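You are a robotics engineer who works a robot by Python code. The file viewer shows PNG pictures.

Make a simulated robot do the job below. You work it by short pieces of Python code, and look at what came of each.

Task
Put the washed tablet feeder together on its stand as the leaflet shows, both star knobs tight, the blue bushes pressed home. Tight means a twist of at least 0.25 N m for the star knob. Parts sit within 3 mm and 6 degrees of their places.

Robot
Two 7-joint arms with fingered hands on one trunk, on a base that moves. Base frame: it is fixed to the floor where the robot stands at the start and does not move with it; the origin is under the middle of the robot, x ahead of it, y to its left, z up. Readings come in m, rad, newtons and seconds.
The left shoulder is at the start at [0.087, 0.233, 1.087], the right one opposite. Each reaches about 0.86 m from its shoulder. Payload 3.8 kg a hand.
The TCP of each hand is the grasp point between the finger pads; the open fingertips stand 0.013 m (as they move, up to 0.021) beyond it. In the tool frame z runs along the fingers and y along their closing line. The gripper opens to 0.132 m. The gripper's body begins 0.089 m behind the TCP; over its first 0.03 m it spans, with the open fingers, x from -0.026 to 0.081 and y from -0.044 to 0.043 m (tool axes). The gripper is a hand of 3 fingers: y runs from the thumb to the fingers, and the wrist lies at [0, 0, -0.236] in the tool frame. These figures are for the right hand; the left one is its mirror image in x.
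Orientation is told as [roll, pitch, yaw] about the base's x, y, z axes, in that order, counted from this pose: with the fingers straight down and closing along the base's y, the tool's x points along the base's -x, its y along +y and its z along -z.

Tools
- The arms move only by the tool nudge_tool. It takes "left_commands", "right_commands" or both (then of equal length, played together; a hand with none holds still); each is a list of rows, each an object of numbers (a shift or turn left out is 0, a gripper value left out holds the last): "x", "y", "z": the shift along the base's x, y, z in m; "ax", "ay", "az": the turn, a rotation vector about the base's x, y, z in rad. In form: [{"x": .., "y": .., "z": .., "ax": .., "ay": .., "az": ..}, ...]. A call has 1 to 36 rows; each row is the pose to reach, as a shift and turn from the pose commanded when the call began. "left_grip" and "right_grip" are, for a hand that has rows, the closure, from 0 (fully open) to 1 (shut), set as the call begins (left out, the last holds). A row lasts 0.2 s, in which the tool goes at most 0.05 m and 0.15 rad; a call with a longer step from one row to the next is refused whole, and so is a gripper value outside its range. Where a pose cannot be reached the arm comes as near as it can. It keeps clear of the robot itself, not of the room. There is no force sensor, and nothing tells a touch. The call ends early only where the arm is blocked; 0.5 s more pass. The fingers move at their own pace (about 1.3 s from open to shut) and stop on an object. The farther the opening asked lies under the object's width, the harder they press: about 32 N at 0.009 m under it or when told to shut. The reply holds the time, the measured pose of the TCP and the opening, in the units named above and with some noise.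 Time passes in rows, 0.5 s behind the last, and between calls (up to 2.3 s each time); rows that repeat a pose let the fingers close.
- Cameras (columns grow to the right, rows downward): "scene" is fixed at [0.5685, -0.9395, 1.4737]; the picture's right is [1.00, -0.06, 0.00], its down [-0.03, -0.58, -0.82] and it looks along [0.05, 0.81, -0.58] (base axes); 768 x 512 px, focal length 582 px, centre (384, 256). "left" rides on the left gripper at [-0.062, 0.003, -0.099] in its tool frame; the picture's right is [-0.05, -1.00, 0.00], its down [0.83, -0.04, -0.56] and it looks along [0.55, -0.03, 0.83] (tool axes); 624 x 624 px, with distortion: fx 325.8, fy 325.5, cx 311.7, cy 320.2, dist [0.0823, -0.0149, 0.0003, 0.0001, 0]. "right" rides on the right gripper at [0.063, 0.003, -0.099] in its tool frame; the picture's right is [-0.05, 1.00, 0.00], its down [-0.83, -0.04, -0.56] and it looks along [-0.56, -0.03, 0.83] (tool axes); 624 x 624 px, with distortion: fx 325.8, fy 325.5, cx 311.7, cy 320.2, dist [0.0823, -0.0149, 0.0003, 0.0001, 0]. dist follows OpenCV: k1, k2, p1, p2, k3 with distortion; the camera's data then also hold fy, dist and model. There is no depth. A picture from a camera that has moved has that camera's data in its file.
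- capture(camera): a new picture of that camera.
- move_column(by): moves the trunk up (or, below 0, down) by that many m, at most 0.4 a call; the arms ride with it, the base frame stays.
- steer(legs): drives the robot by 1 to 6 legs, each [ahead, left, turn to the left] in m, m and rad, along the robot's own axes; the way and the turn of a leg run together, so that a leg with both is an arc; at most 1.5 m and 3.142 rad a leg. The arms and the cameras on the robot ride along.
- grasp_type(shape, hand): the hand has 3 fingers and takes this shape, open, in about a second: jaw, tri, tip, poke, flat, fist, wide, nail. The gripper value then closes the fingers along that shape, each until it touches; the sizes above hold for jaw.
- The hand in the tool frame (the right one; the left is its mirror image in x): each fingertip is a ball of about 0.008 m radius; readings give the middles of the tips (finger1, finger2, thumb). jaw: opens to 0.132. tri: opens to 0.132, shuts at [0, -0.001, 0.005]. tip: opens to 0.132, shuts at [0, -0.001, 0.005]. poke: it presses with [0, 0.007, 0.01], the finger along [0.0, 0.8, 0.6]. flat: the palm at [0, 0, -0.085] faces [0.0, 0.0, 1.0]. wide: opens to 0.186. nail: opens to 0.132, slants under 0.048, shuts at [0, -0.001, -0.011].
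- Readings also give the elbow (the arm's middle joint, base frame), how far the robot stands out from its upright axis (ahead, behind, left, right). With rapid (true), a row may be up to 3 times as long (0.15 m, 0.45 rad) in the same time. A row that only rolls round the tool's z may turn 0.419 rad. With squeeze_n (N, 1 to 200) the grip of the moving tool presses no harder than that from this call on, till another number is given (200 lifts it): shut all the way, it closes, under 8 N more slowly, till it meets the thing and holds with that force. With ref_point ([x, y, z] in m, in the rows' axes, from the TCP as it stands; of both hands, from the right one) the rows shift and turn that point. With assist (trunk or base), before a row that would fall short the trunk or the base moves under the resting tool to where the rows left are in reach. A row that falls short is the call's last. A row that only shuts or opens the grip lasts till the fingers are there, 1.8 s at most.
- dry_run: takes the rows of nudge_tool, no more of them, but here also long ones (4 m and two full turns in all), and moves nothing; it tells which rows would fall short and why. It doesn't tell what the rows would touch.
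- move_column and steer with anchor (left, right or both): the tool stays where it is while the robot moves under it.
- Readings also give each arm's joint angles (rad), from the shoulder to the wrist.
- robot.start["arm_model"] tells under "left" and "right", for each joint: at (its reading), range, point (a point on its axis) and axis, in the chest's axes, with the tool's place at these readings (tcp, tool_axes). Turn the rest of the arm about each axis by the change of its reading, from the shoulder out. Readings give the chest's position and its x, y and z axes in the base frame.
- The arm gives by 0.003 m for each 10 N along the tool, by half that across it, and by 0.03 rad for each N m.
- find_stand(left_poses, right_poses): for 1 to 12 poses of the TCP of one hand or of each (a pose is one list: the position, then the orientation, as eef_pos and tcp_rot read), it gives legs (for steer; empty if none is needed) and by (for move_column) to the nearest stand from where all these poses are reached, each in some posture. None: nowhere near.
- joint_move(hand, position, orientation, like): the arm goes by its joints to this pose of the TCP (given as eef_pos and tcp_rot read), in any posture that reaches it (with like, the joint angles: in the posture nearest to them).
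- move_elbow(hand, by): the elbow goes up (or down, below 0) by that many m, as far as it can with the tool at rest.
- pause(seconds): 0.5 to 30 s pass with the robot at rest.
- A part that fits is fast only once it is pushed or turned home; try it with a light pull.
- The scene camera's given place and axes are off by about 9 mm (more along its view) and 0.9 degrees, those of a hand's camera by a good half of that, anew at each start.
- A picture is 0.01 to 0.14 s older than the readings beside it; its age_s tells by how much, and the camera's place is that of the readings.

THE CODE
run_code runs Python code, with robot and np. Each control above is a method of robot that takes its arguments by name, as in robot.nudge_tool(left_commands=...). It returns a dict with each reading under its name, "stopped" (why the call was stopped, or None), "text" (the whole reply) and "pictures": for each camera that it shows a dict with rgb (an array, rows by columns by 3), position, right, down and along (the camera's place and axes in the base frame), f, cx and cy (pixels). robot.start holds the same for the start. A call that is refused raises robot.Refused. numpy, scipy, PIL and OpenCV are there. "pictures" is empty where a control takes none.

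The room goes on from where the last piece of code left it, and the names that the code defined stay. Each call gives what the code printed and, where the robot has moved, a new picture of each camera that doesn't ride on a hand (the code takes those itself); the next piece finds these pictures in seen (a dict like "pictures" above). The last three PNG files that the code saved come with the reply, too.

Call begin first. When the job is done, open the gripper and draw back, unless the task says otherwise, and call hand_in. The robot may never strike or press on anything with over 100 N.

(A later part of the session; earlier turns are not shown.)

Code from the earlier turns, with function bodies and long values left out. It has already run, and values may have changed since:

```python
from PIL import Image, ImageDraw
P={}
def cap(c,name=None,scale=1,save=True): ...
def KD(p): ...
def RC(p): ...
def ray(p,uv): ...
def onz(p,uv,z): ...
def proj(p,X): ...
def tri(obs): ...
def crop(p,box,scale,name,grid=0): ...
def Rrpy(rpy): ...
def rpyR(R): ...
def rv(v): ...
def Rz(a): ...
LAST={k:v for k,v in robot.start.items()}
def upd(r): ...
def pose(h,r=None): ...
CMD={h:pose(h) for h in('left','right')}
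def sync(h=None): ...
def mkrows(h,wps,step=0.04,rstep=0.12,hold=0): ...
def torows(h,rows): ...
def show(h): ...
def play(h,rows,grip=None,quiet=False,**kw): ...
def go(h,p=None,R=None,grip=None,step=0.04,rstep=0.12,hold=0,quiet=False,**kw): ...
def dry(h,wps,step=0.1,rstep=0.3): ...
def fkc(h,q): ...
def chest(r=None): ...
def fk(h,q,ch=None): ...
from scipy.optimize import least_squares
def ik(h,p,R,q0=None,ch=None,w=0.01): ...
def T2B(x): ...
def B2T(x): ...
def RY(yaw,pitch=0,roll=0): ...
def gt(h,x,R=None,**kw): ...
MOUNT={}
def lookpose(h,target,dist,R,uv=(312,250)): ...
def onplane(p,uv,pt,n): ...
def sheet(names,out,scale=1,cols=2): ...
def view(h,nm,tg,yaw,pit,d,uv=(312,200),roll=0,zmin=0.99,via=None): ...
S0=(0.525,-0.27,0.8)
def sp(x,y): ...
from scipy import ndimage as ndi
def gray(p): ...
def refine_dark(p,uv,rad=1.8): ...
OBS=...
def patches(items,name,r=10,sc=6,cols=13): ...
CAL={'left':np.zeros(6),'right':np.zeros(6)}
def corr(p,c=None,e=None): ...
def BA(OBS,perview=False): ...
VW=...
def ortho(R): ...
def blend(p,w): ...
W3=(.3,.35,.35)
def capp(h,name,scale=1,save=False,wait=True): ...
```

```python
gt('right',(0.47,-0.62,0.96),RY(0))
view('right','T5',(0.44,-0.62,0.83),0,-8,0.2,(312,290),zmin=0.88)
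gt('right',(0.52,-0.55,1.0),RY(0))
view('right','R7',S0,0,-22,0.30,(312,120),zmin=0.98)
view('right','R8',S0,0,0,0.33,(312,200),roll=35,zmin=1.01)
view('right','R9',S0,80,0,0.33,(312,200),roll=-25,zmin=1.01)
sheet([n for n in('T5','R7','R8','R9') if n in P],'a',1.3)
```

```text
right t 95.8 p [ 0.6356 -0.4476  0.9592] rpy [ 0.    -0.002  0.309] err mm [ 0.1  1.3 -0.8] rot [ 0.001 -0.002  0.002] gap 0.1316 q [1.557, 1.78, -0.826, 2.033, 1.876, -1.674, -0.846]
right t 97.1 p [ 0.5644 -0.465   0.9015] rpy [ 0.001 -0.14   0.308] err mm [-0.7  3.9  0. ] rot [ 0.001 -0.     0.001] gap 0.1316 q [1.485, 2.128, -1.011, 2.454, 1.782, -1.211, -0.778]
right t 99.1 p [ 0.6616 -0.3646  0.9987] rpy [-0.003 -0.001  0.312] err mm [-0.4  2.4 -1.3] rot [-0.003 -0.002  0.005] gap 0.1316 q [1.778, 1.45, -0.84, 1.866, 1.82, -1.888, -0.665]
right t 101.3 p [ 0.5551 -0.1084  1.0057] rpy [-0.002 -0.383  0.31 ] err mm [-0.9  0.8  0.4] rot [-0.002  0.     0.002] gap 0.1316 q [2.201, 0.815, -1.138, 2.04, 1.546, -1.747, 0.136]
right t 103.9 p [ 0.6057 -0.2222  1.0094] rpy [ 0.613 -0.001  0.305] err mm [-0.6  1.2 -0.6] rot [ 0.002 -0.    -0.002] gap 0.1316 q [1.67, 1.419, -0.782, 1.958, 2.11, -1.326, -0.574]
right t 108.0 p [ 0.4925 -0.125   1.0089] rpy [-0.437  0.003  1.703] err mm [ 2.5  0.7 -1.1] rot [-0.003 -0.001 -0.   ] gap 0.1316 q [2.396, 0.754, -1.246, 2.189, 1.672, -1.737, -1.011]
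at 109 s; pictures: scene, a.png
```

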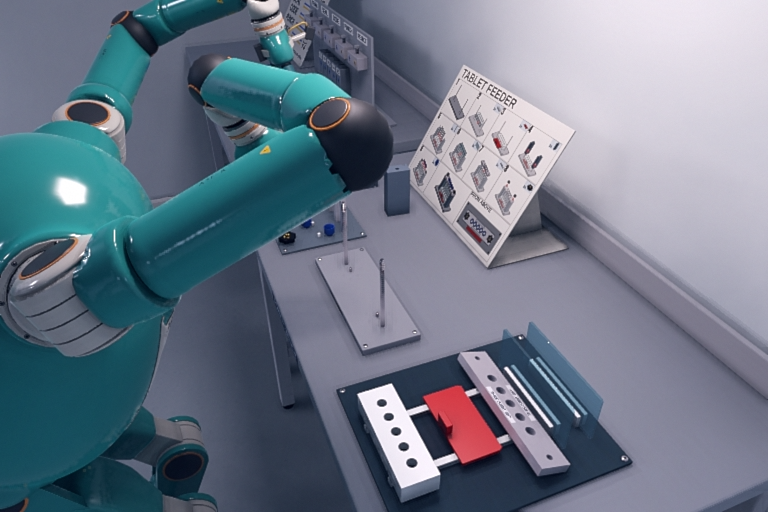

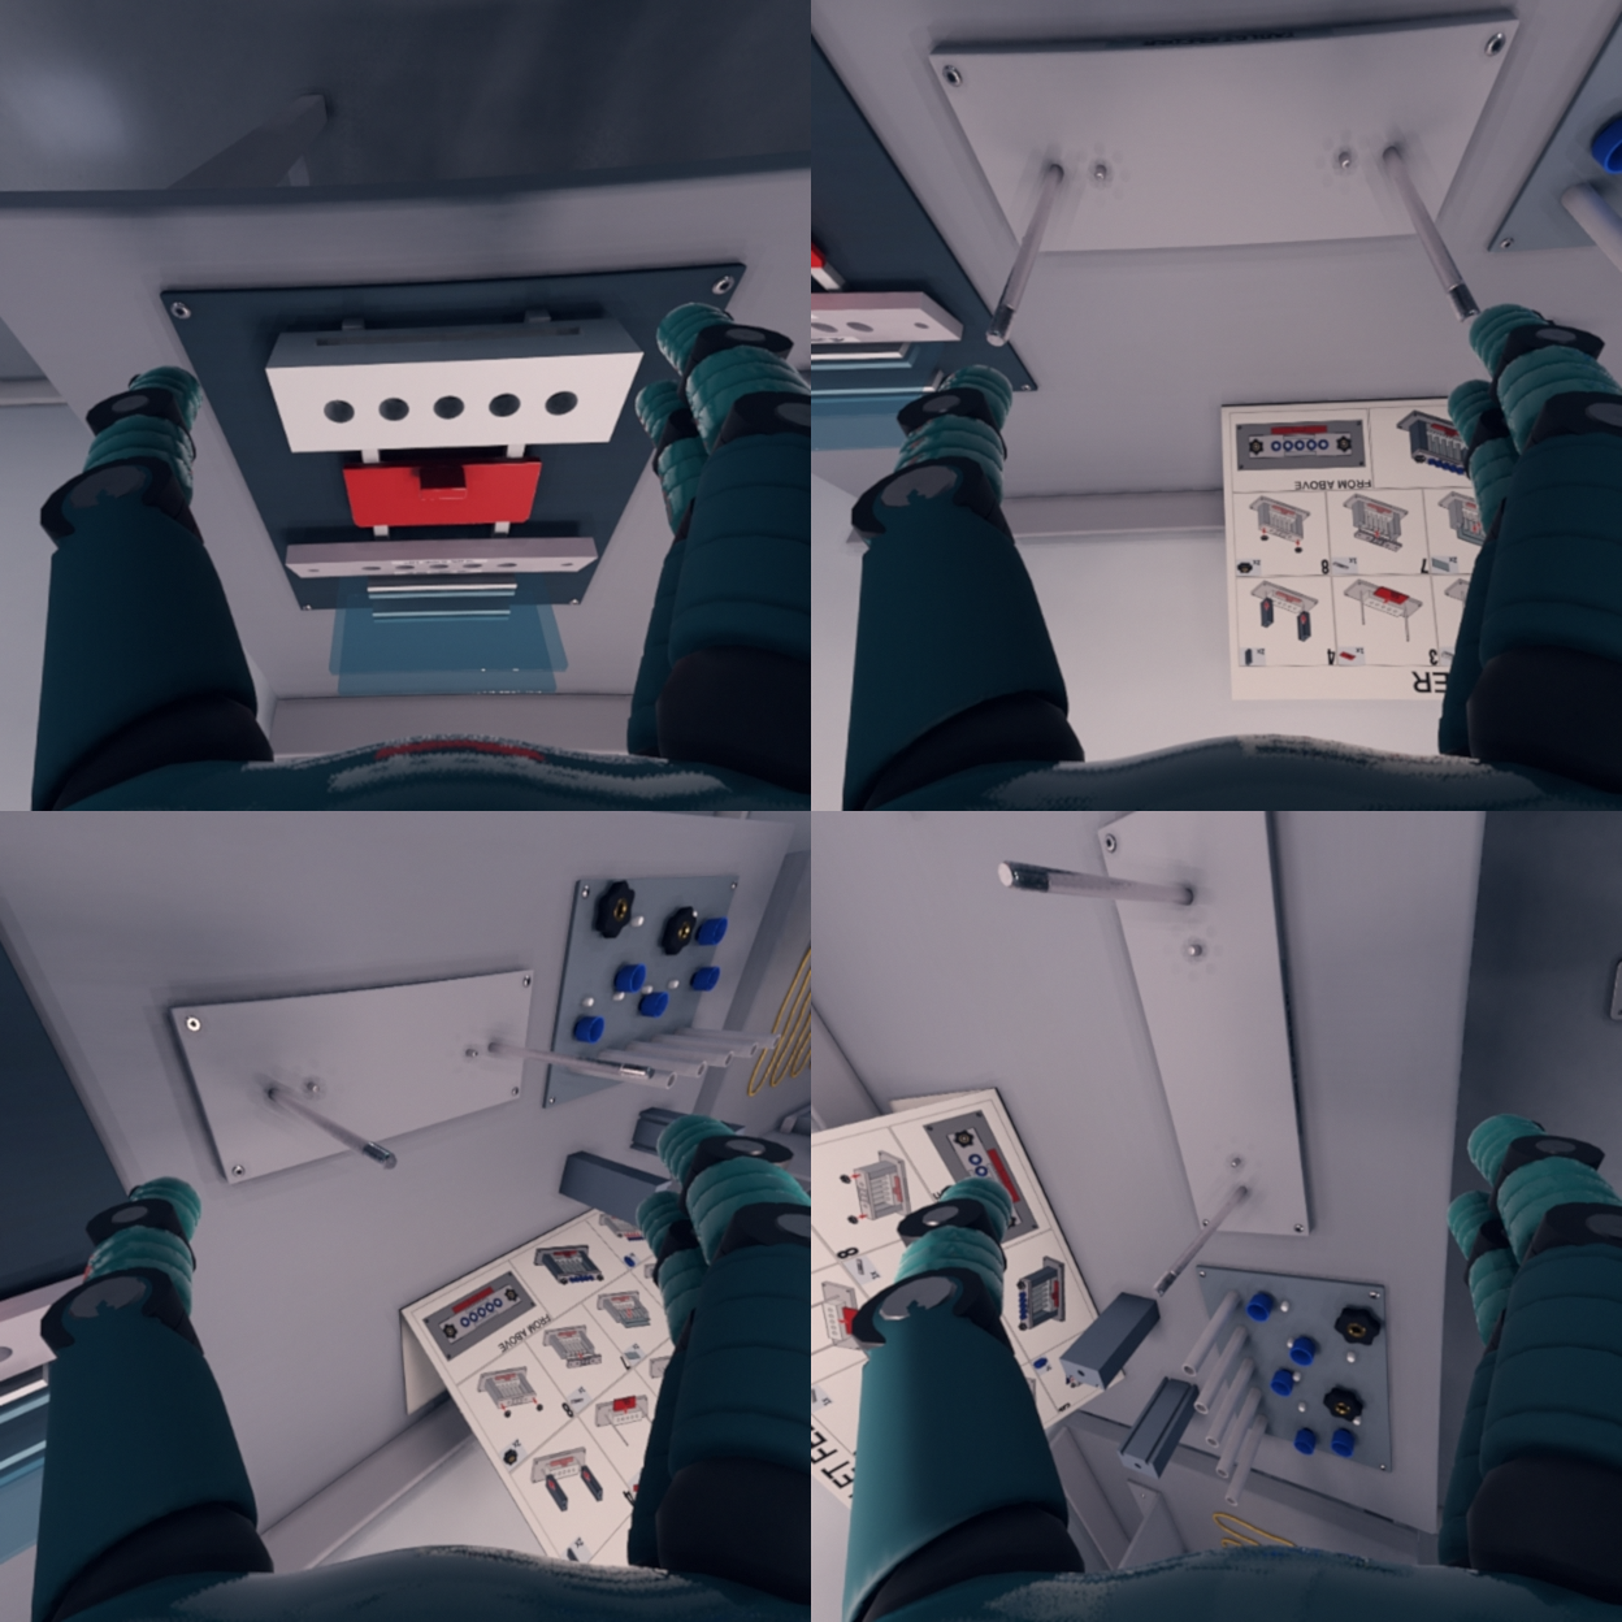

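```python
raw2={
'L9':dict(sBL=(226,364),sBR=(598,383),sFL=(219,489),sFR=(594,505),rBL=(710,159),rFL=(686,597),lBR=(133,324),pinL=(310,430),pinR=(511,440),rodR=(676,460)),
'L10':dict(sFL=(1133,240),sBL=(1256,233),sFR=(1149,536),sBR=(1228,506),lFR=(998,75),lBR=(1296,107),rodL=(1335,381),rFL=(1087,605)),
'L12':dict(lBL=(247,1173),lBR=(550,1297),lFL=(160,1386),lFR=(462,1500),sBL=(626,1368),sFL=(579,1476)),
'T6':dict(rBL=(747,85),rFR=(275,477),rBR=(605,421)),
'T5':dict(rFR=(181,311),rFL=(723,285)),
'R7':dict(sFR=(952,75),sFL=(1495,44),lBR=(1507,243),pinR=(1101,173),pinL=(1345,160),rodR=(996,340)),
'R8':dict(sFR=(193,1024),sBR=(238,1170),sFL=(527,981),sBL=(515,1091),lFR=(585,890),lBR=(551,1100),lFL=(733,884),rodR=(390,1161)),
'R9':dict(sBR=(1110,843),sFL=(1298,1228),lFR=(1375,1294),lBR=(1202,1273),rodR=(1006,875),pinR=(1194,951),pinL=(1236,1163)),
}
OBS.update({n:{k:(refine_dark(P[n],sp(*v),1.3) if k[:3] not in('rod','pin') else sp(*v)) for k,v in d.items()} for n,d in raw2.items()})
sol,keys=BA(OBS,True)
print(sol.x[:6]*1000,sol.x[6:12]*1000,np.sqrt(np.mean(sol.fun**2))*.4)
print(np.sqrt(np.diag(np.linalg.inv(sol.jac.T@sol.jac)))[:12]*1000)
E=sol.x[12+3*len(keys):].reshape(-1,6); i=0
for (n,d),e in zip(OBS.items(),E):
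    m=2*len(d); print(n,np.round(e*1000,1),np.round(np.abs(sol.fun[i:i+m]).max()*.4,2)); i+=m
MAP=dict(zip(keys,sol.x[12:12+3*len(keys)].reshape(-1,3)))
for k in keys: print(k,B2T(MAP[k]))
CAL['left']=sol.x[:6].copy(); CAL['right']=sol.x[6:12].copy()
Q={n:corr(P[n],None,e) for n,e in zip(OBS,E)}
```

```text
[-2.3798 -5.6961 10.9662 -9.5272 -5.6109  1.8766] [-4.0162  5.2721 -5.3958  8.7592  0.5758 -0.9779] 0.3238167970070324
[0.2859 0.4007 0.5156 0.9772 0.8039 0.8105 0.2579 0.3834 0.5131 0.8397 0.7572 0.7631]
R1 [ 0.6 -0.8  1.1 -0.6  0.  -0.3] 0.64
R2 [-0.6  0.1 -0.2 -0.2  0.3  1.2] 1.37
R5 [ 0.   0.   0.1 -0.1 -0.5 -1.2] 0.48
R6 [ 0.1 -0.1 -0.3 -0.4 -0.2  1.8] 1.12
R3 [ 0.1  0.8 -0.1  0.1  0.   0.8] 0.72
R4 [-0.2  0.5  0.1  1.3 -0.9  0.6] 1.0
T1 [-0.2 -0.1 -0.4  0.2  0.6 -0.5] 0.46
T2 [-0.1 -0.1  0.6 -0.2 -0.6  1. ] 0.36
T3 [ 0.1  0.3 -0.   0.7 -0.1 -0. ] 0.23
T4 [ 0.1 -0.1  0.1 -0.2 -0.3 -0.3] 0.48
L1 [ 0.2 -0.1  0.2 -0.1 -0.3 -0. ] 0.29
L2 [ 0.   0.1 -0.2  0.1 -0.1  0.1] 0.21
L3 [ 0.1 -0.  -0.6 -0.5 -1.8 -0.7] 0.83
L4 [ 0.3 -0.1  0.2 -0.4 -0.2 -1.1] 0.79
L5 [ 0.3 -0.1  0.2 -0.  -1.2 -0.1] 0.69
L6 [ 0.6 -0.7 -0.2  0.   0.8 -0.1] 0.72
L7 [-0.5  0.1  0.5 -0.1  0.3 -0.4] 0.52
L8 [-0.1 -0.3 -0.2 -0.4  0.2  0.2] 0.17
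L9 [ 0.2  0.1 -0.2 -0.5  0.5  1.5] 1.42
L10 [ 0.1  0.1  0.1 -1.  -0.6  1.1] 1.49
L12 [-0.2  0.1  0.2 -0.1  1.2 -0.1] 0.55
T6 [ 0.1 -0.1 -0.2 -0.3  0.2 -0.2] 0.14
T5 [-0.2  0.2 -0.1  0.1  0.3  0.6] 0.18
R7 [-0.2 -0.2  0.3  0.1  0.   0. ] 0.87
R8 [-0.4  0.   0.1  1.   0.9 -2.8] 0.67
R9 [-0.3  0.3 -0.4  1.1  0.6 -0.8] 1.15
lBL [0.5956 0.1692 0.8065]
lBR [ 0.5947 -0.0712  0.8076]
lFL [0.4276 0.1698 0.8072]
lFR [ 0.4267 -0.0704  0.8073]
pinL [ 0.5251 -0.2001  0.8191]
pinR [ 0.5247 -0.3421  0.8175]
rBL [ 0.7312 -0.4755  0.8081]
rBR [ 0.7285 -0.7293  0.8094]
rFL [ 0.4167 -0.4737  0.8073]
rFR [ 0.4153 -0.7277  0.8079]
rodL [ 0.5252 -0.1742  0.9513]
rodR [ 0.5247 -0.3683  0.9509]
sBL [ 0.5694 -0.1388  0.8156]
sBR [ 0.5683 -0.4038  0.8148]
sFL [ 0.4814 -0.1386  0.8156]
sFR [ 0.4801 -0.4033  0.815 ]
at 109 s; pictures: none, as the robot has not moved
```

```python
O=np.mean([MAP[k] for k in('rodL','rodR','pinL','pinR','sBL','sBR','sFL','sFR')],0); O[2]=0
TH=np.radians(17.38); RT=Rz(TH)
def T2B(x): return np.array(x,float)@RT.T+O
def B2T(x): return (np.array(x,float)-O)@RT
for k in keys: print(k,B2T(MAP[k]))
def tr3(name,**kw):
    X,e=tri([(Q[n],sp(*v)) for n,v in kw.items()]); print(name,B2T(X),'maxerr',np.abs(e).max()); return B2T(X)
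tr3('blk FL',T1=(152,194),T2=(1403,87),T5=(644,352),T6=(296,79),T4=(1423,1183))
tr3('blk FR',T1=(231,428),T2=(1030,107),T5=(266,367),T6=(302,446),T4=(1502,904))
tr3('blk BL',T2=(1379,224),T5=(610,441),T6=(423,106),T4=(1353,1186))
tr3('blk BR',T2=(1062,239),T5=(292,452),T6=(387,434),T4=(1393,914))
tr3('blk h1',T1=(213,247),T2=(1328,165),T5=(561,403),T6=(359,178),T4=(1394,1149))
tr3('blk h3',T1=(238,329),T2=(1217,172),T5=(449,407),T6=(353,302),T4=(1411,1072))
tr3('blk h5',T1=(257,396),T2=(1107,176),T5=(339,411),T6=(349,397),T4=(1433,972))
tr3('sl FL',T1=(330,222),T2=(1319,294),T6=(465,174),T4=(1292,1152))
tr3('sl FR',T1=(353,388),T2=(1121,303),T6=(434,384),T4=(1302,961))
tr3('top h0',T1=(508,146),T2=(1355,440),T3=(595,950),T6=(644,121),T4=(1157,1199))
tr3('top h6',T1=(485,426),T2=(1093,449),T3=(200,968),T6=(545,418),T4=(1111,886))
tr3('top BL',T1=(550,111),T3=(609,1000),T6=(671,96),T4=(1133,1212))
tr3('top BR',T3=(192,1019),T4=(1066,851))
tr3('top FL',T1=(471,117),T3=(648,883),T6=(639,79),T4=(1186,1218))
tr3('top FR',T3=(144,908),T4=(1149,844),T6=(525,441))
crop(Q['T5'],(180,220,520,480),5,'a',20); crop(Q['T6'],(190,40,624,380),4,'b',20); crop(Q['T4'],(60,10,560,340),3.4,'c',20)
```

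```text
lBL [0.069  0.4406 0.8065]
lBR [0.0691 0.2002 0.8076]
lFL [-0.099   0.4406  0.8072]
lFR [-0.099   0.2004  0.8073]
pinL [-0.      0.071   0.8191]
pinR [ 0.0001 -0.0709  0.8175]
rBL [ 0.2071 -0.2036  0.8081]
rBR [ 0.2054 -0.4574  0.8094]
rFL [-0.1074 -0.203   0.8073]
rFR [-0.1078 -0.457   0.8079]
rodL [-0.0001  0.097   0.9513]
rodR [ 0.0002 -0.0972  0.9509]
sBL [0.0441 0.1325 0.8156]
sBR [ 0.044  -0.1325  0.8148]
sFL [-0.044   0.1324  0.8156]
sFR [-0.0443 -0.1323  0.815 ]
blk FL [-0.098  -0.2497  0.8434] maxerr 1.1
blk FR [-0.0987 -0.4099  0.8447] maxerr 1.0
blk BL [-0.0467 -0.2501  0.8452] maxerr 2.1
blk BR [-0.0458 -0.4105  0.844 ] maxerr 0.7
blk h1 [-0.0723 -0.2779  0.8439] maxerr 1.6
blk h3 [-0.0723 -0.33    0.8438] maxerr 0.7
blk h5 [-0.0723 -0.3825  0.8439] maxerr 1.2
sl FL [-0.0047 -0.27    0.82  ] maxerr 0.5
sl FR [-0.0039 -0.3919  0.8205] maxerr 1.1
top h0 [ 0.1041 -0.2353  0.8258] maxerr 1.5
top h6 [ 0.1029 -0.4299  0.8268] maxerr 1.1
top BL [ 0.1268 -0.2208  0.8196] maxerr 1.1
top BR [ 0.1252 -0.4452  0.8198] maxerr 0.2
top FL [ 0.0813 -0.2212  0.8342] maxerr 1.3
top FR [ 0.0797 -0.4437  0.8351] maxerr 1.4
at 109 s; pictures: a.png, b.png, c.png
```

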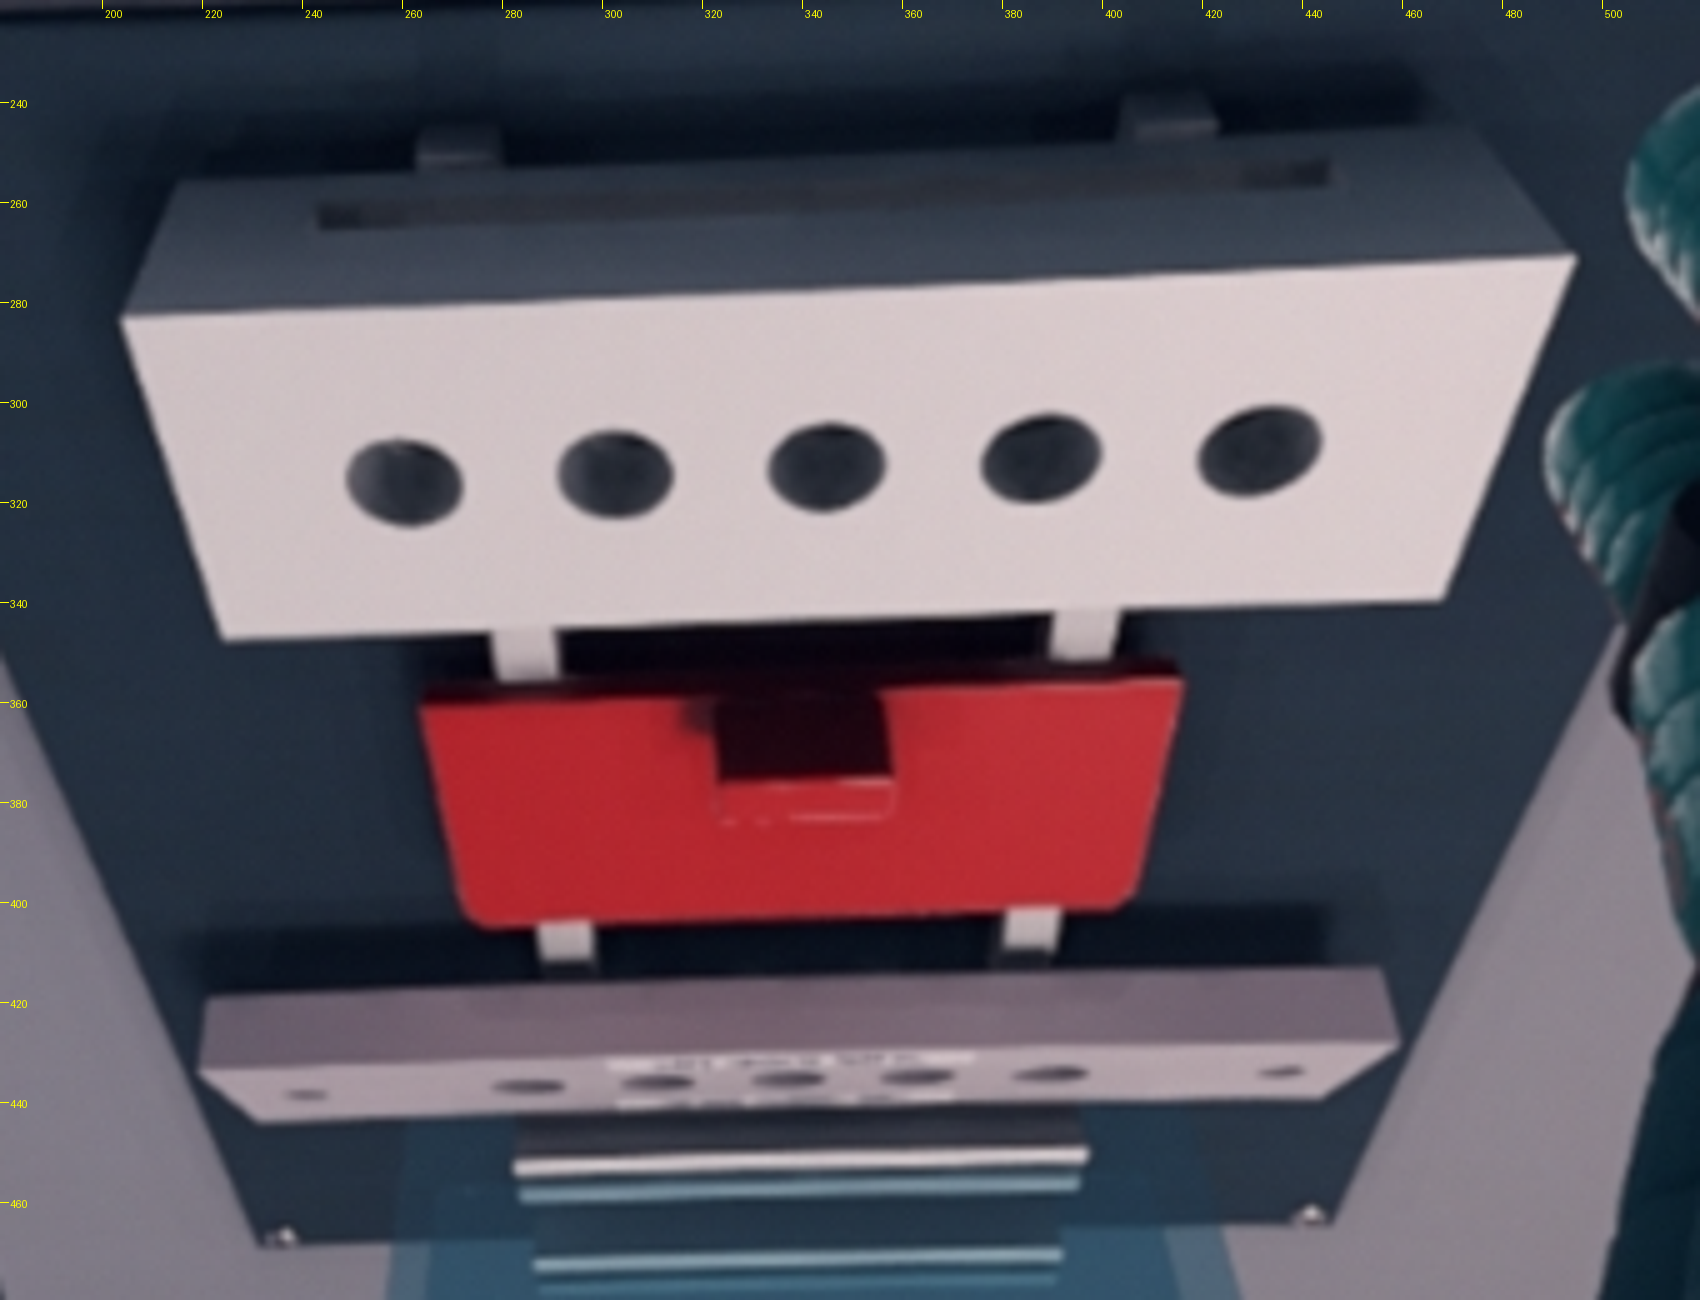

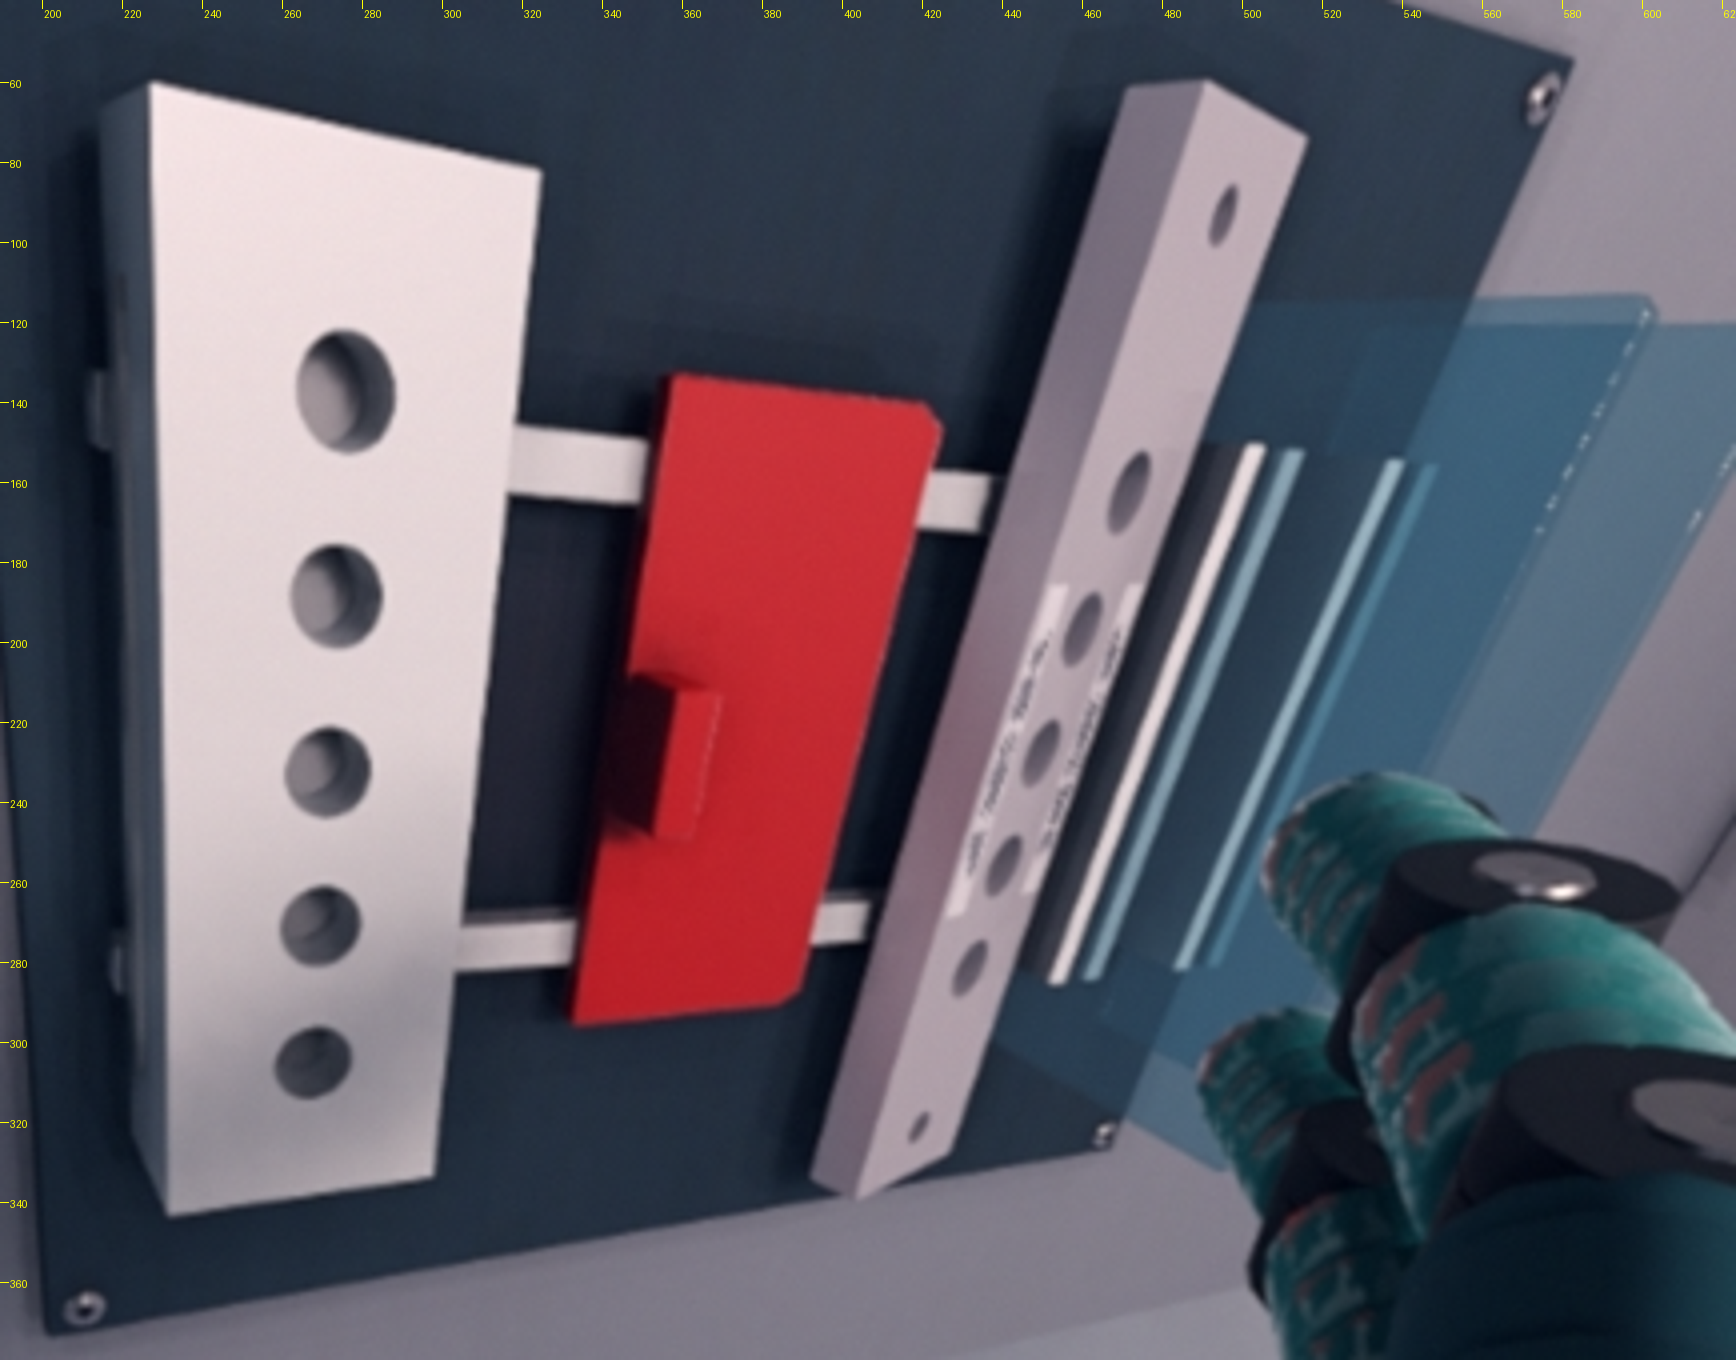

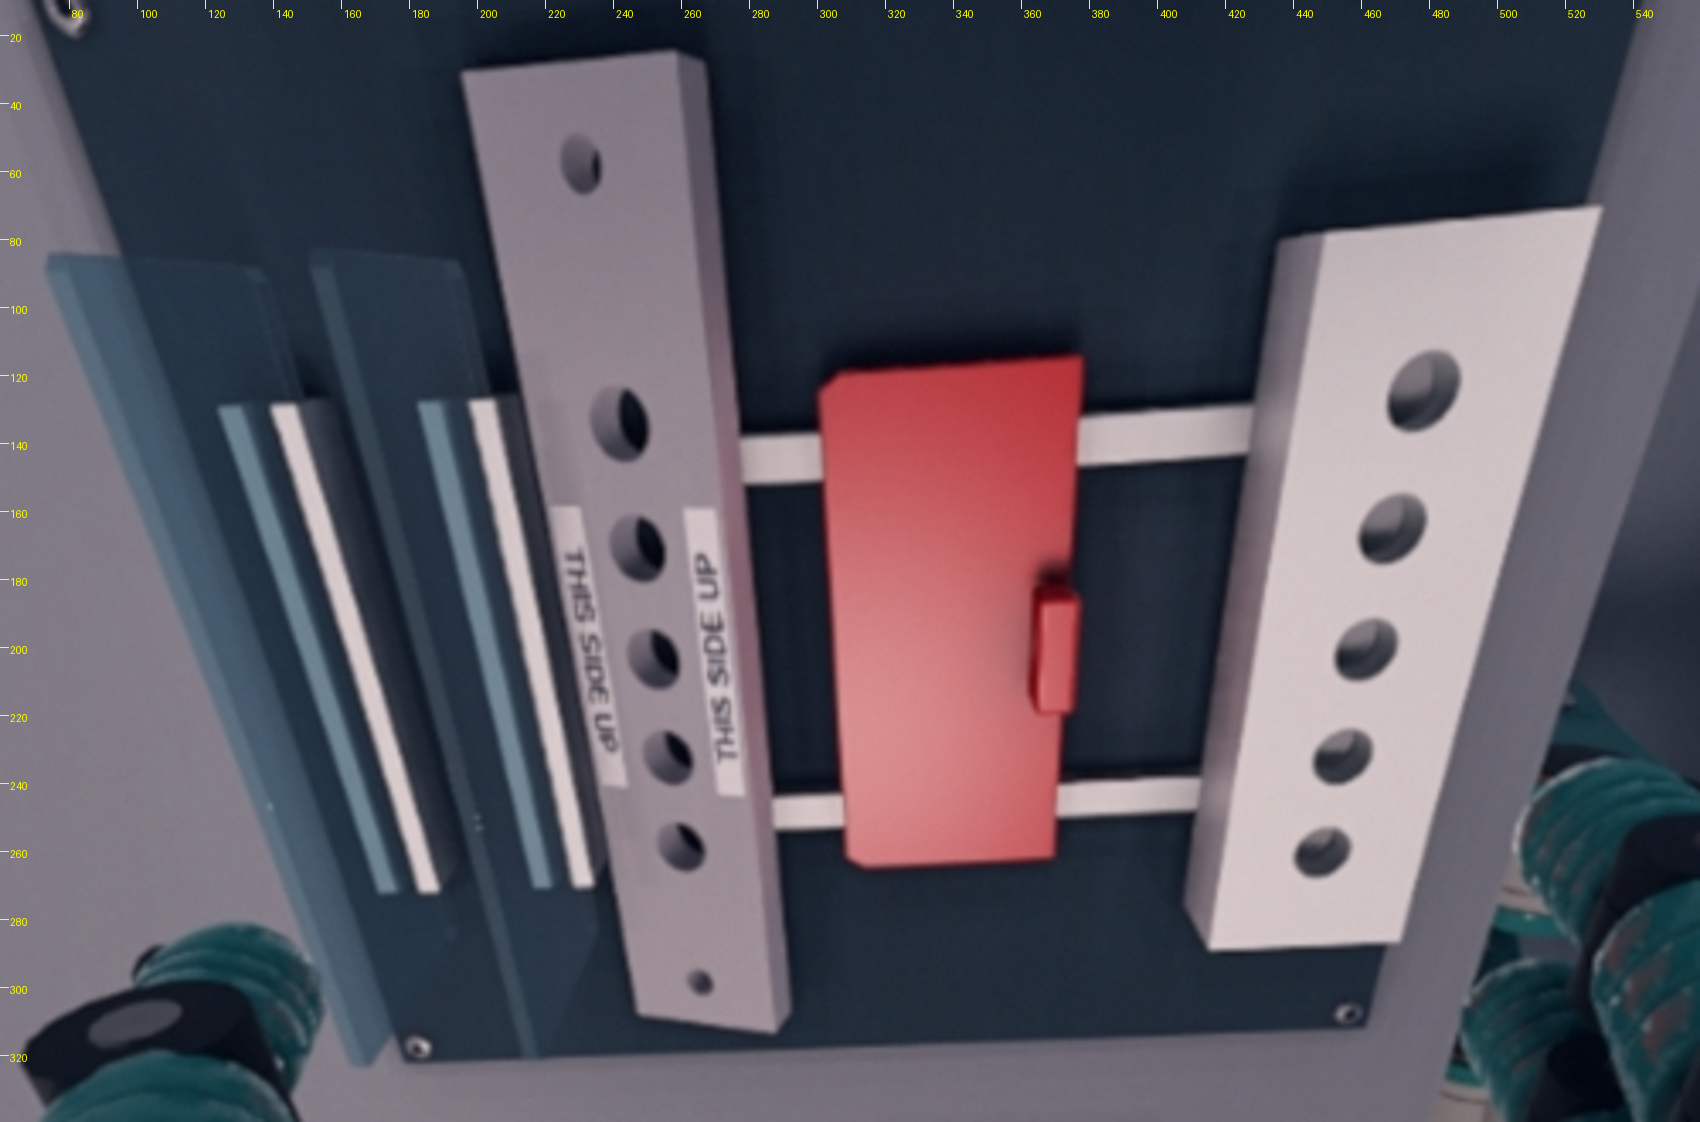

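```python
def onT(p,uv,axis,val):
    n=np.zeros(3); n[axis]=1; pt=np.zeros(3); pt[axis]=val
    return B2T(onplane(p,uv,T2B(pt),RT@n))
def cp(box,sc): return lambda x,y: np.array([box[0]+x/sc-.5,box[1]+y/sc-.5])
c5=cp((180,220),5); c6=cp((190,40),4); c4=cp((60,10),3.4)
for nm,xy in dict(topR=(121,318),topL=(1578,254),botR=(178,181),botL=(1470,125),s1=(317,205),s2=(317,231),s3=(1330,160),s4=(1330,185)).items(): print(nm,onT(Q['T5'],c5(*xy),0,-0.0984))
def tr4(name,*obs):
    X,e=tri([(Q[n] if isinstance(n,str) else n,uv) for n,uv in obs]); print(name,B2T(X),'maxerr',np.abs(e).max()); return B2T(X)
tr4('tab FR',('T5',c5(720,783)),('T6',c6(655,838)),('T4',c4(1079,600)))
tr4('tab FL',('T5',c5(893,778)),('T6',c6(680,690)),('T4',c4(1073,712)))
tr4('tab BL',('T5',c5(893,820)),('T6',c6(722,694)),('T4',c4(1038,714)))
tr4('sl BL',('T5',c5(1117,907)),('T6',c6(942,428)),('T4',c4(866,868)))
tr4('sl BR',('T5',c5(483,929)),('T6',c6(800,992)),('T4',c4(819,390)))
print('slide front bottom',onT(Q['T5'],c5(428,683),0,-0.004),onT(Q['T5'],c5(420,708),0,-0.004))
tr4('top FL bot',('T5',c5(1380,968)),('T6',c6(1127,88)),('T4',c4(792,1012)))
tr4('top FL top',('T5',c5(1399,1043)),('T6',c6(1208,79)),('T4',c4(775,1033)))
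tr4('top FR bot',('T5',c5(207,999)),('T6',c6(810,1176)),('T4',c4(706,61)))
tr4('top FR top',('T5',c5(198,1073)),('T6',c6(857,1200)),('T4',c4(676,49)))
tr4('rack1 L',('T5',c5(1090,1148)),('T6',c6(1247,443)),('T4',c4(595,886)))
# ---- edge fitting
def seg(a,b,n=12,m=0.08):
    a=np.array(a,float);b=np.array(b,float); t=np.linspace(m,1-m,n)[:,None]; d=(b-a)/np.linalg.norm(b-a)
    return np.c_[a+(b-a)*t,np.tile(d,(n,1))]
def circ(c,r,n=16,a0=0,a1=2*np.pi):
    a=np.linspace(a0,a1,n,endpoint=False)+(a1-a0)/n/2
    return np.c_[c[0]+r*np.cos(a),c[1]+r*np.sin(a),np.full(n,c[2]),-np.sin(a),np.cos(a),np.zeros(n)]
def rect(x0,x1,y0,y1,z,nx=8,ny=16):
    return np.vstack([seg((x0,y0,z),(x1,y0,z),nx),seg((x0,y1,z),(x1,y1,z),nx),seg((x0,y0,z),(x0,y1,z),ny),seg((x1,y0,z),(x1,y1,z),ny)])
def xf(M,t,R): return np.c_[M[:,:3]@R.T+t,M[:,3:]@R.T]
def fimg(p):
    if '_f' not in p: p['_f']=np.stack([ndi.gaussian_filter(p['rgb'][...,c].astype(float),0.6) for c in range(3)])
    return p['_f']
def handmask(p):
    if '_m' not in p:
        f=fimg(p); m=(f[1]>f[0]*1.35+6)&(f[2]<f[1]*1.18+3); m=ndi.binary_opening(m,iterations=1); p['_m']=ndi.binary_dilation(m,iterations=3)
    return p['_m']
def findedges(p,M,rng,thr=3):
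    uv=proj(p,M[:,:3]); d=proj(p,M[:,:3]+M[:,3:]*2e-4)-uv; d/=np.linalg.norm(d,axis=1)[:,None]+1e-12; nn=np.c_[-d[:,1],d[:,0]]
    s=np.arange(-rng-.5,rng+.51,.2); f=fimg(p); pr=0
    for o in(-1,0,1):
        XY=uv[:,None]+s[None,:,None]*nn[:,None]+o*d[:,None]
        pr=pr+np.stack([ndi.map_coordinates(f[c],[XY[...,1],XY[...,0]],order=1,mode='nearest') for c in range(3)])/3
    g=np.sqrt((ndi.gaussian_filter1d(pr,2.5,axis=2,order=1,mode='nearest')**2).mean(0))*5
    pk=(g>=np.roll(g,1,1))&(g>=np.roll(g,-1,1)); pk[:,:3]=False; pk[:,-3:]=False
    sc=g*pk*np.exp(-.5*(s/(rng*.8))**2); i=sc.argmax(1); k=np.arange(len(i)); i=np.clip(i,1,len(s)-2)
    a,b,c=g[k,i-1],g[k,i],g[k,i+1]; off=s[i]+.2*np.clip(.5*(a-c)/(a-2*b+c-1e-9),-1,1)
    H,W=f.shape[1:]; ok=(sc.max(1)>0)&(b>thr)&(uv[:,0]>3)&(uv[:,0]<W-4)&(uv[:,1]>3)&(uv[:,1]<H-4)&((M[:,:3]-p['position'])@p['along']>0.02)
    ii=np.clip(np.round(uv).astype(int),0,[W-1,H-1]); ok&=~handmask(p)[ii[:,1],ii[:,0]]
    return uv+off[:,None]*nn,nn,ok
def efit(model,x0,views,sig=None,rngs=(5,3,2,1.5),thr=3,verbose=True):
    # model(x,p)-> Nx6 in base frame
    x=np.array(x0,float); x0=x.copy(); sig=np.full(len(x),0.05) if sig is None else np.array(sig,float)
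    for rng in rngs:
        F=[findedges(p,model(x,p),rng,thr) for p in views]
        def f(x): return np.concatenate([(((proj(p,model(x,p)[:,:3])-e)*nn).sum(1)[ok])/0.4 for p,(e,nn,ok) in zip(views,F)]+[(x-x0)/sig])
        so=least_squares(f,x,loss='cauchy',f_scale=max(1,rng/1.5),x_scale=1e-3,diff_step=None); x=so.x
    r=so.fun[:-len(x)]*.4
    efit.sd=np.sqrt(np.diag(np.linalg.pinv(so.jac.T@so.jac))); efit.F=F
    if verbose: print('n',len(r),'med',round(float(np.median(np.abs(r))),2),'in',round(float(np.mean(np.abs(r)<.6)),2),'x mm',np.round(x*1000,1),'sd',np.round(efit.sd*1000,2))
    return x
def overlay(items,name,sc=None,pad=25,size=800,cols=2):
    ims=[]
    for p,M in items:
        uv=proj(p,M[:,:3]); H,W=p['rgb'].shape[:2]; ins=(uv[:,0]>0)&(uv[:,0]<W)&(uv[:,1]>0)&(uv[:,1]<H); u=uv[ins] if ins.any() else np.array([[0,0],[W,H]])
        lo=u.min(0)-pad; hi=u.max(0)+pad; c=(lo+hi)/2; hw=max(hi-lo)/2; x0,y0=int(c[0]-hw),int(c[1]-hw); w=int(2*hw); k=size/w
        im=Image.fromarray(p['rgb']).crop((x0,y0,x0+w,y0+w)).resize((size,size),Image.BICUBIC); d=ImageDraw.Draw(im)
        for a,b in uv[ins]:
            X,Y=(a+.5-x0)*k,(b+.5-y0)*k; d.ellipse([X-1.3,Y-1.3,X+1.3,Y+1.3],fill=(0,255,0))
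        d.text((3,3),f'x0 {x0} y0 {y0} k {k:.3f}',fill='yellow'); ims.append(im)
    cols=min(cols,len(ims)); S=Image.new('RGB',(size*cols,size*((len(ims)+cols-1)//cols)))
    for i,im in enumerate(ims): S.paste(im,((i%cols)*size,(i//cols)*size))
    S.save(name+'.png')
def place(M,x): return xf(M,T2B(x[:3]),RT@rv(x[3:6]))
def blkM(w,l,r,pitch): return np.vstack([rect(-w/2,w/2,-l/2,l/2,0)]+[circ((0,pitch*i,0),r) for i in range(-2,3)])
m=lambda x,p: place(blkM(*x[6:]),x)
V=[Q[n] for n in('T1','T2','T4','T5','T6')]
xb=efit(m,[-.0723,-.33,.844,0,0,0,.052,.16,.0072,.026],V)
overlay([(p,m(xb,p)) for p in V[1:]],'a')
```

```text
topR [-0.0984 -0.4105  0.8443]
topL [-0.0984 -0.2497  0.844 ]
botR [-0.0984 -0.4105  0.8141]
botL [-0.0984 -0.2504  0.8149]
s1 [-0.0984 -0.3919  0.8212]
s2 [-0.0984 -0.391   0.8272]
s3 [-0.0984 -0.2689  0.8214]
s4 [-0.0984 -0.2706  0.8271]
tab FR [-0.0038 -0.3446  0.8378] maxerr 1.0
tab FL [-0.004  -0.3178  0.8379] maxerr 1.0
tab BL [ 0.0049 -0.3179  0.8388] maxerr 0.7
sl BL [ 0.0513 -0.2729  0.825 ] maxerr 2.0
sl BR [ 0.057  -0.3894  0.8207] maxerr 0.6
slide front bottom [-0.004  -0.392   0.8145] [-0.004  -0.3928  0.8199]
top FL bot [ 0.0773 -0.2207  0.8205] maxerr 1.4
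top FL top [ 0.0821 -0.2205  0.8329] maxerr 1.7
top FR bot [ 0.0762 -0.4446  0.8206] maxerr 0.8
top FR top [ 0.0806 -0.4446  0.8338] maxerr 1.1
rack1 L [ 0.1309 -0.27    0.8273] maxerr 1.3
n 638 med 0.16 in 0.94 x mm [ -72.4 -330.2  844.5   -0.9   -1.    -1.5   52.4  160.7    7.1   26. ] sd [0.02 0.03 0.04 0.85 2.22 0.48 0.06 0.09 0.02 0.02]
at 109 s; pictures: a.png
```

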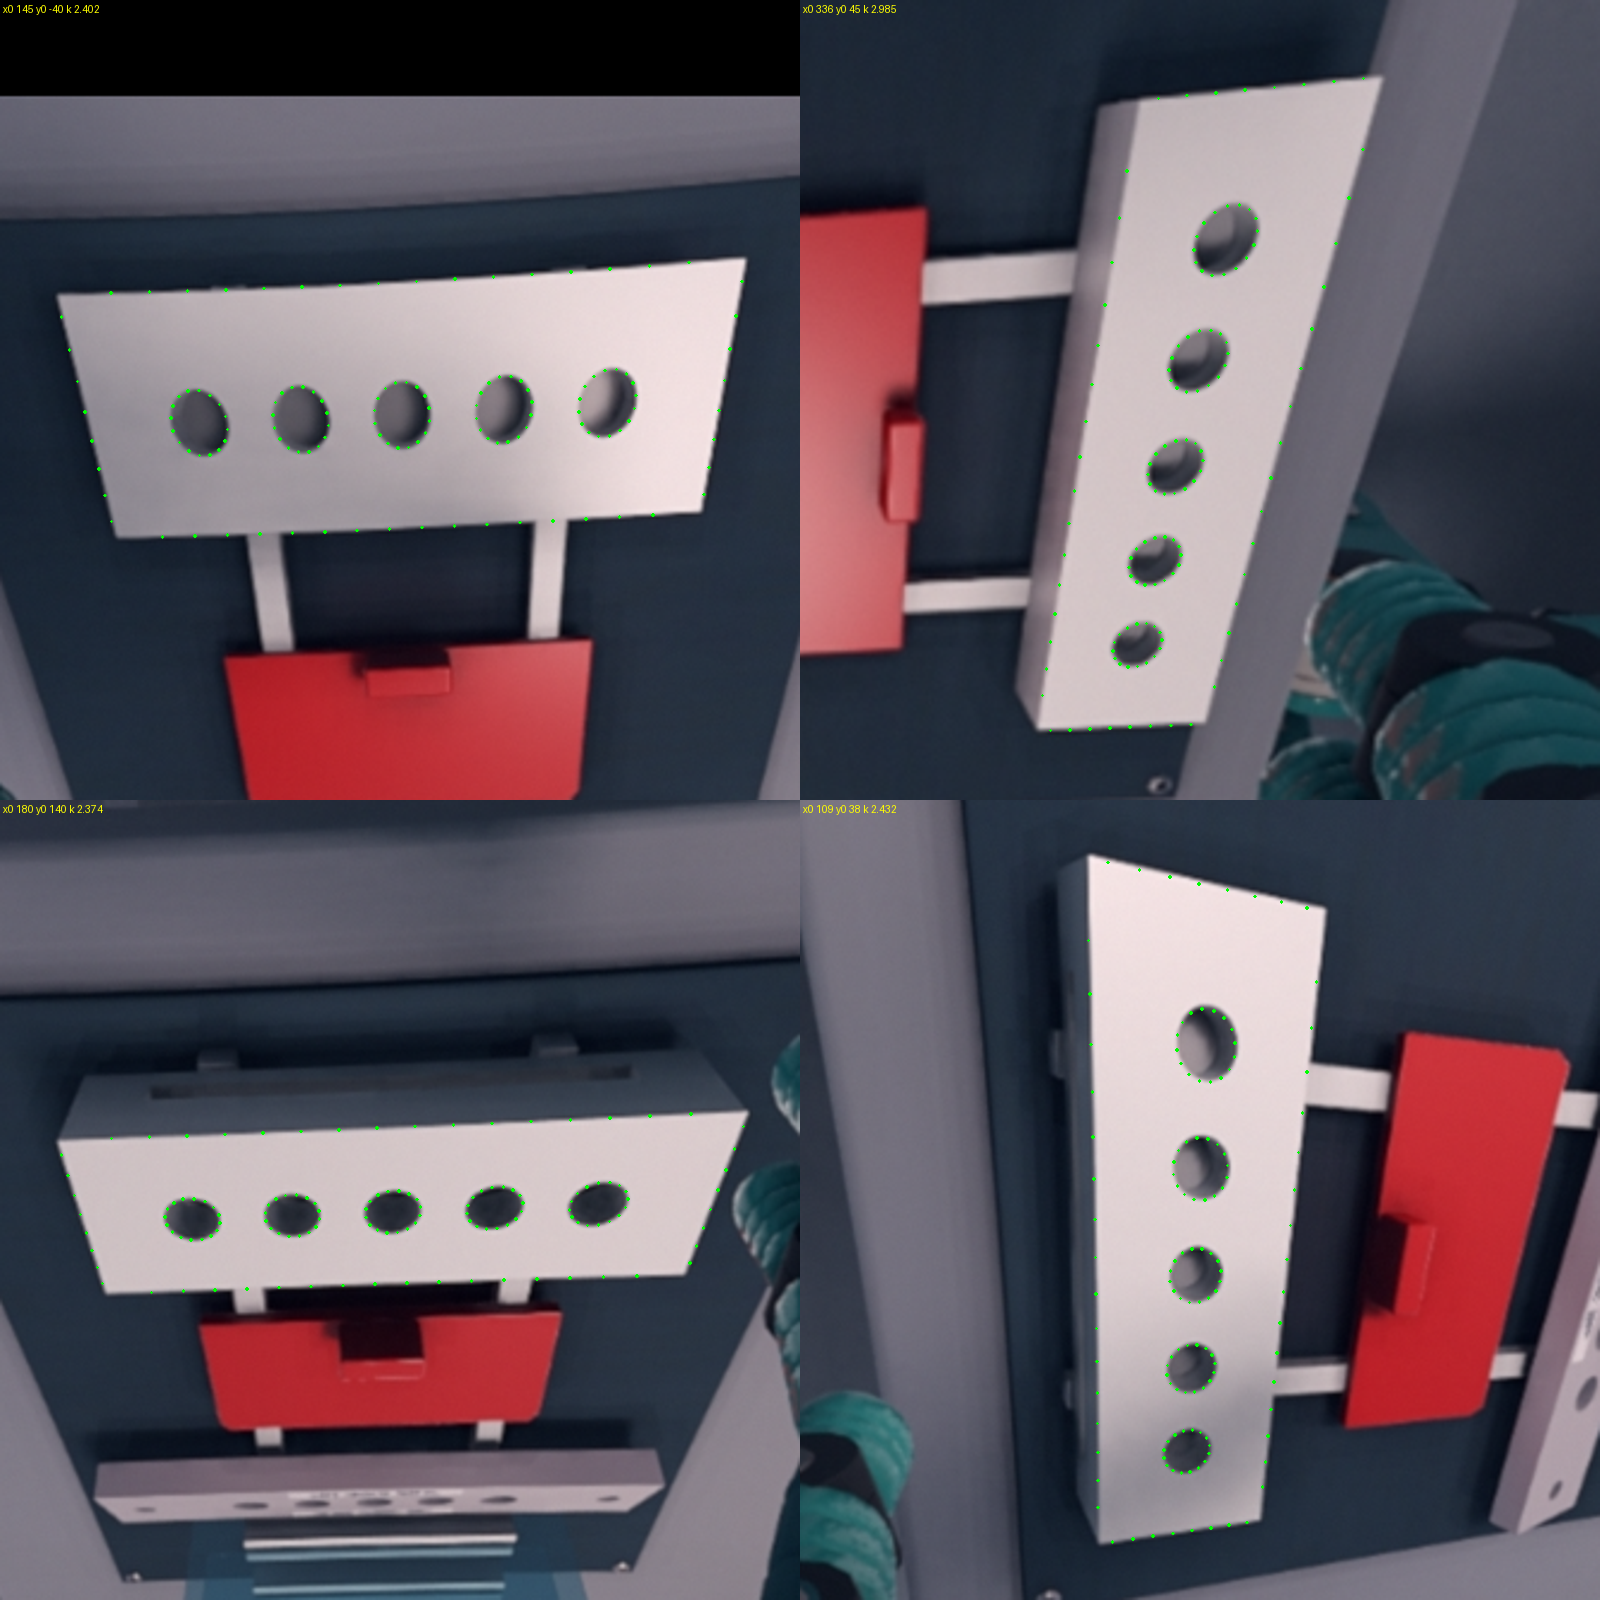

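```python
gt('right',(0,-0.15,1.03),RY(0)); gt('right',(0.06,-0.33,0.97),RY(-90))
def grip(h,g,n=1,**kw): return play(h,[CMD[h]]*n,g,quiet=True,**kw)
def scrop(h,w=110,up=150,dn=30):
    p=cap('scene',save=False); u=proj(p,pose(h)[0]); return Image.fromarray(p['rgb']).crop((int(u[0]-w),int(u[1]-up),int(u[0]+w),int(u[1]+dn)))
ims=[];hs=[]
for sh,g in(('jaw',0.45),('jaw',0.8),('jaw',0.93),('tri',0.8),('tip',0.8),('nail',0.8)):
    if sh!=LAST['right_shape']: upd(robot.grasp_type(shape=sh,hand='right'))
    grip('right',g); print(sh,g,LAST['right_finger_gap'],LAST['right_fingertips']); ims.append(scrop('right')); hs.append(Image.fromarray(cap('right',save=False)['rgb']))
def tile(ims,name,cols=3,sc=1):
    w,h=ims[0].size; S=Image.new('RGB',(w*cols,h*((len(ims)+cols-1)//cols)))
    for i,im in enumerate(ims): S.paste(im,((i%cols)*w,(i//cols)*h))
    S.resize((int(S.width*sc),int(S.height*sc)),Image.BICUBIC).save(name+'.png')
tile(ims,'a',3,2.6); tile(hs,'b',3,0.9)
upd(robot.grasp_type(shape='jaw',hand='right'));
```

```text
right t 111.7 p [ 0.6282 -0.243   1.0284] rpy [-0.001 -0.002  0.307] err mm [ 1.1 -0.1 -1.6] rot [-0.    -0.002  0.004] gap 0.1316 q [2.26, 1.213, -1.293, 1.801, 1.965, -1.745, -0.429]
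right t 115.0 p [ 0.7379 -0.3976  0.9692] rpy [-0.004  0.    -1.266] err mm [-0.2 -0.8 -0.8] rot [-0.001  0.004  0.001] gap 0.1316 q [2.133, 1.485, -1.466, 1.597, 1.854, -1.639, 0.592]
jaw 0.45 0.0731 [[0.0113, 0.044, 0.0048], [-0.0125, 0.0433, 0.0049], [-0.0006, -0.0457, 0.0043]]
jaw 0.8 0.0241 [[0.0124, 0.0202, 0.0053], [-0.0121, 0.0203, 0.0052], [0.0003, -0.0209, 0.0041]]
jaw 0.93 0.009 [[0.013, 0.0117, 0.0042], [-0.0114, 0.0118, 0.0045], [0.0001, -0.0124, 0.0046]]
tri 0.8 0.0247 [[0.0117, 0.0203, 0.0064], [-0.0123, 0.0205, 0.0055], [-0.0001, -0.0217, 0.004]]
tip 0.8 0.0255 [[0.0127, 0.0198, 0.0049], [-0.0117, 0.0197, 0.0042], [-0.0006, -0.0222, 0.0039]]
nail 0.8 0.0281 [[0.0113, 0.0215, -0.0111], [-0.0122, 0.0211, -0.0111], [-0.0001, -0.0225, -0.0115]]
at 131 s; pictures: scene, a.png, b.png
```

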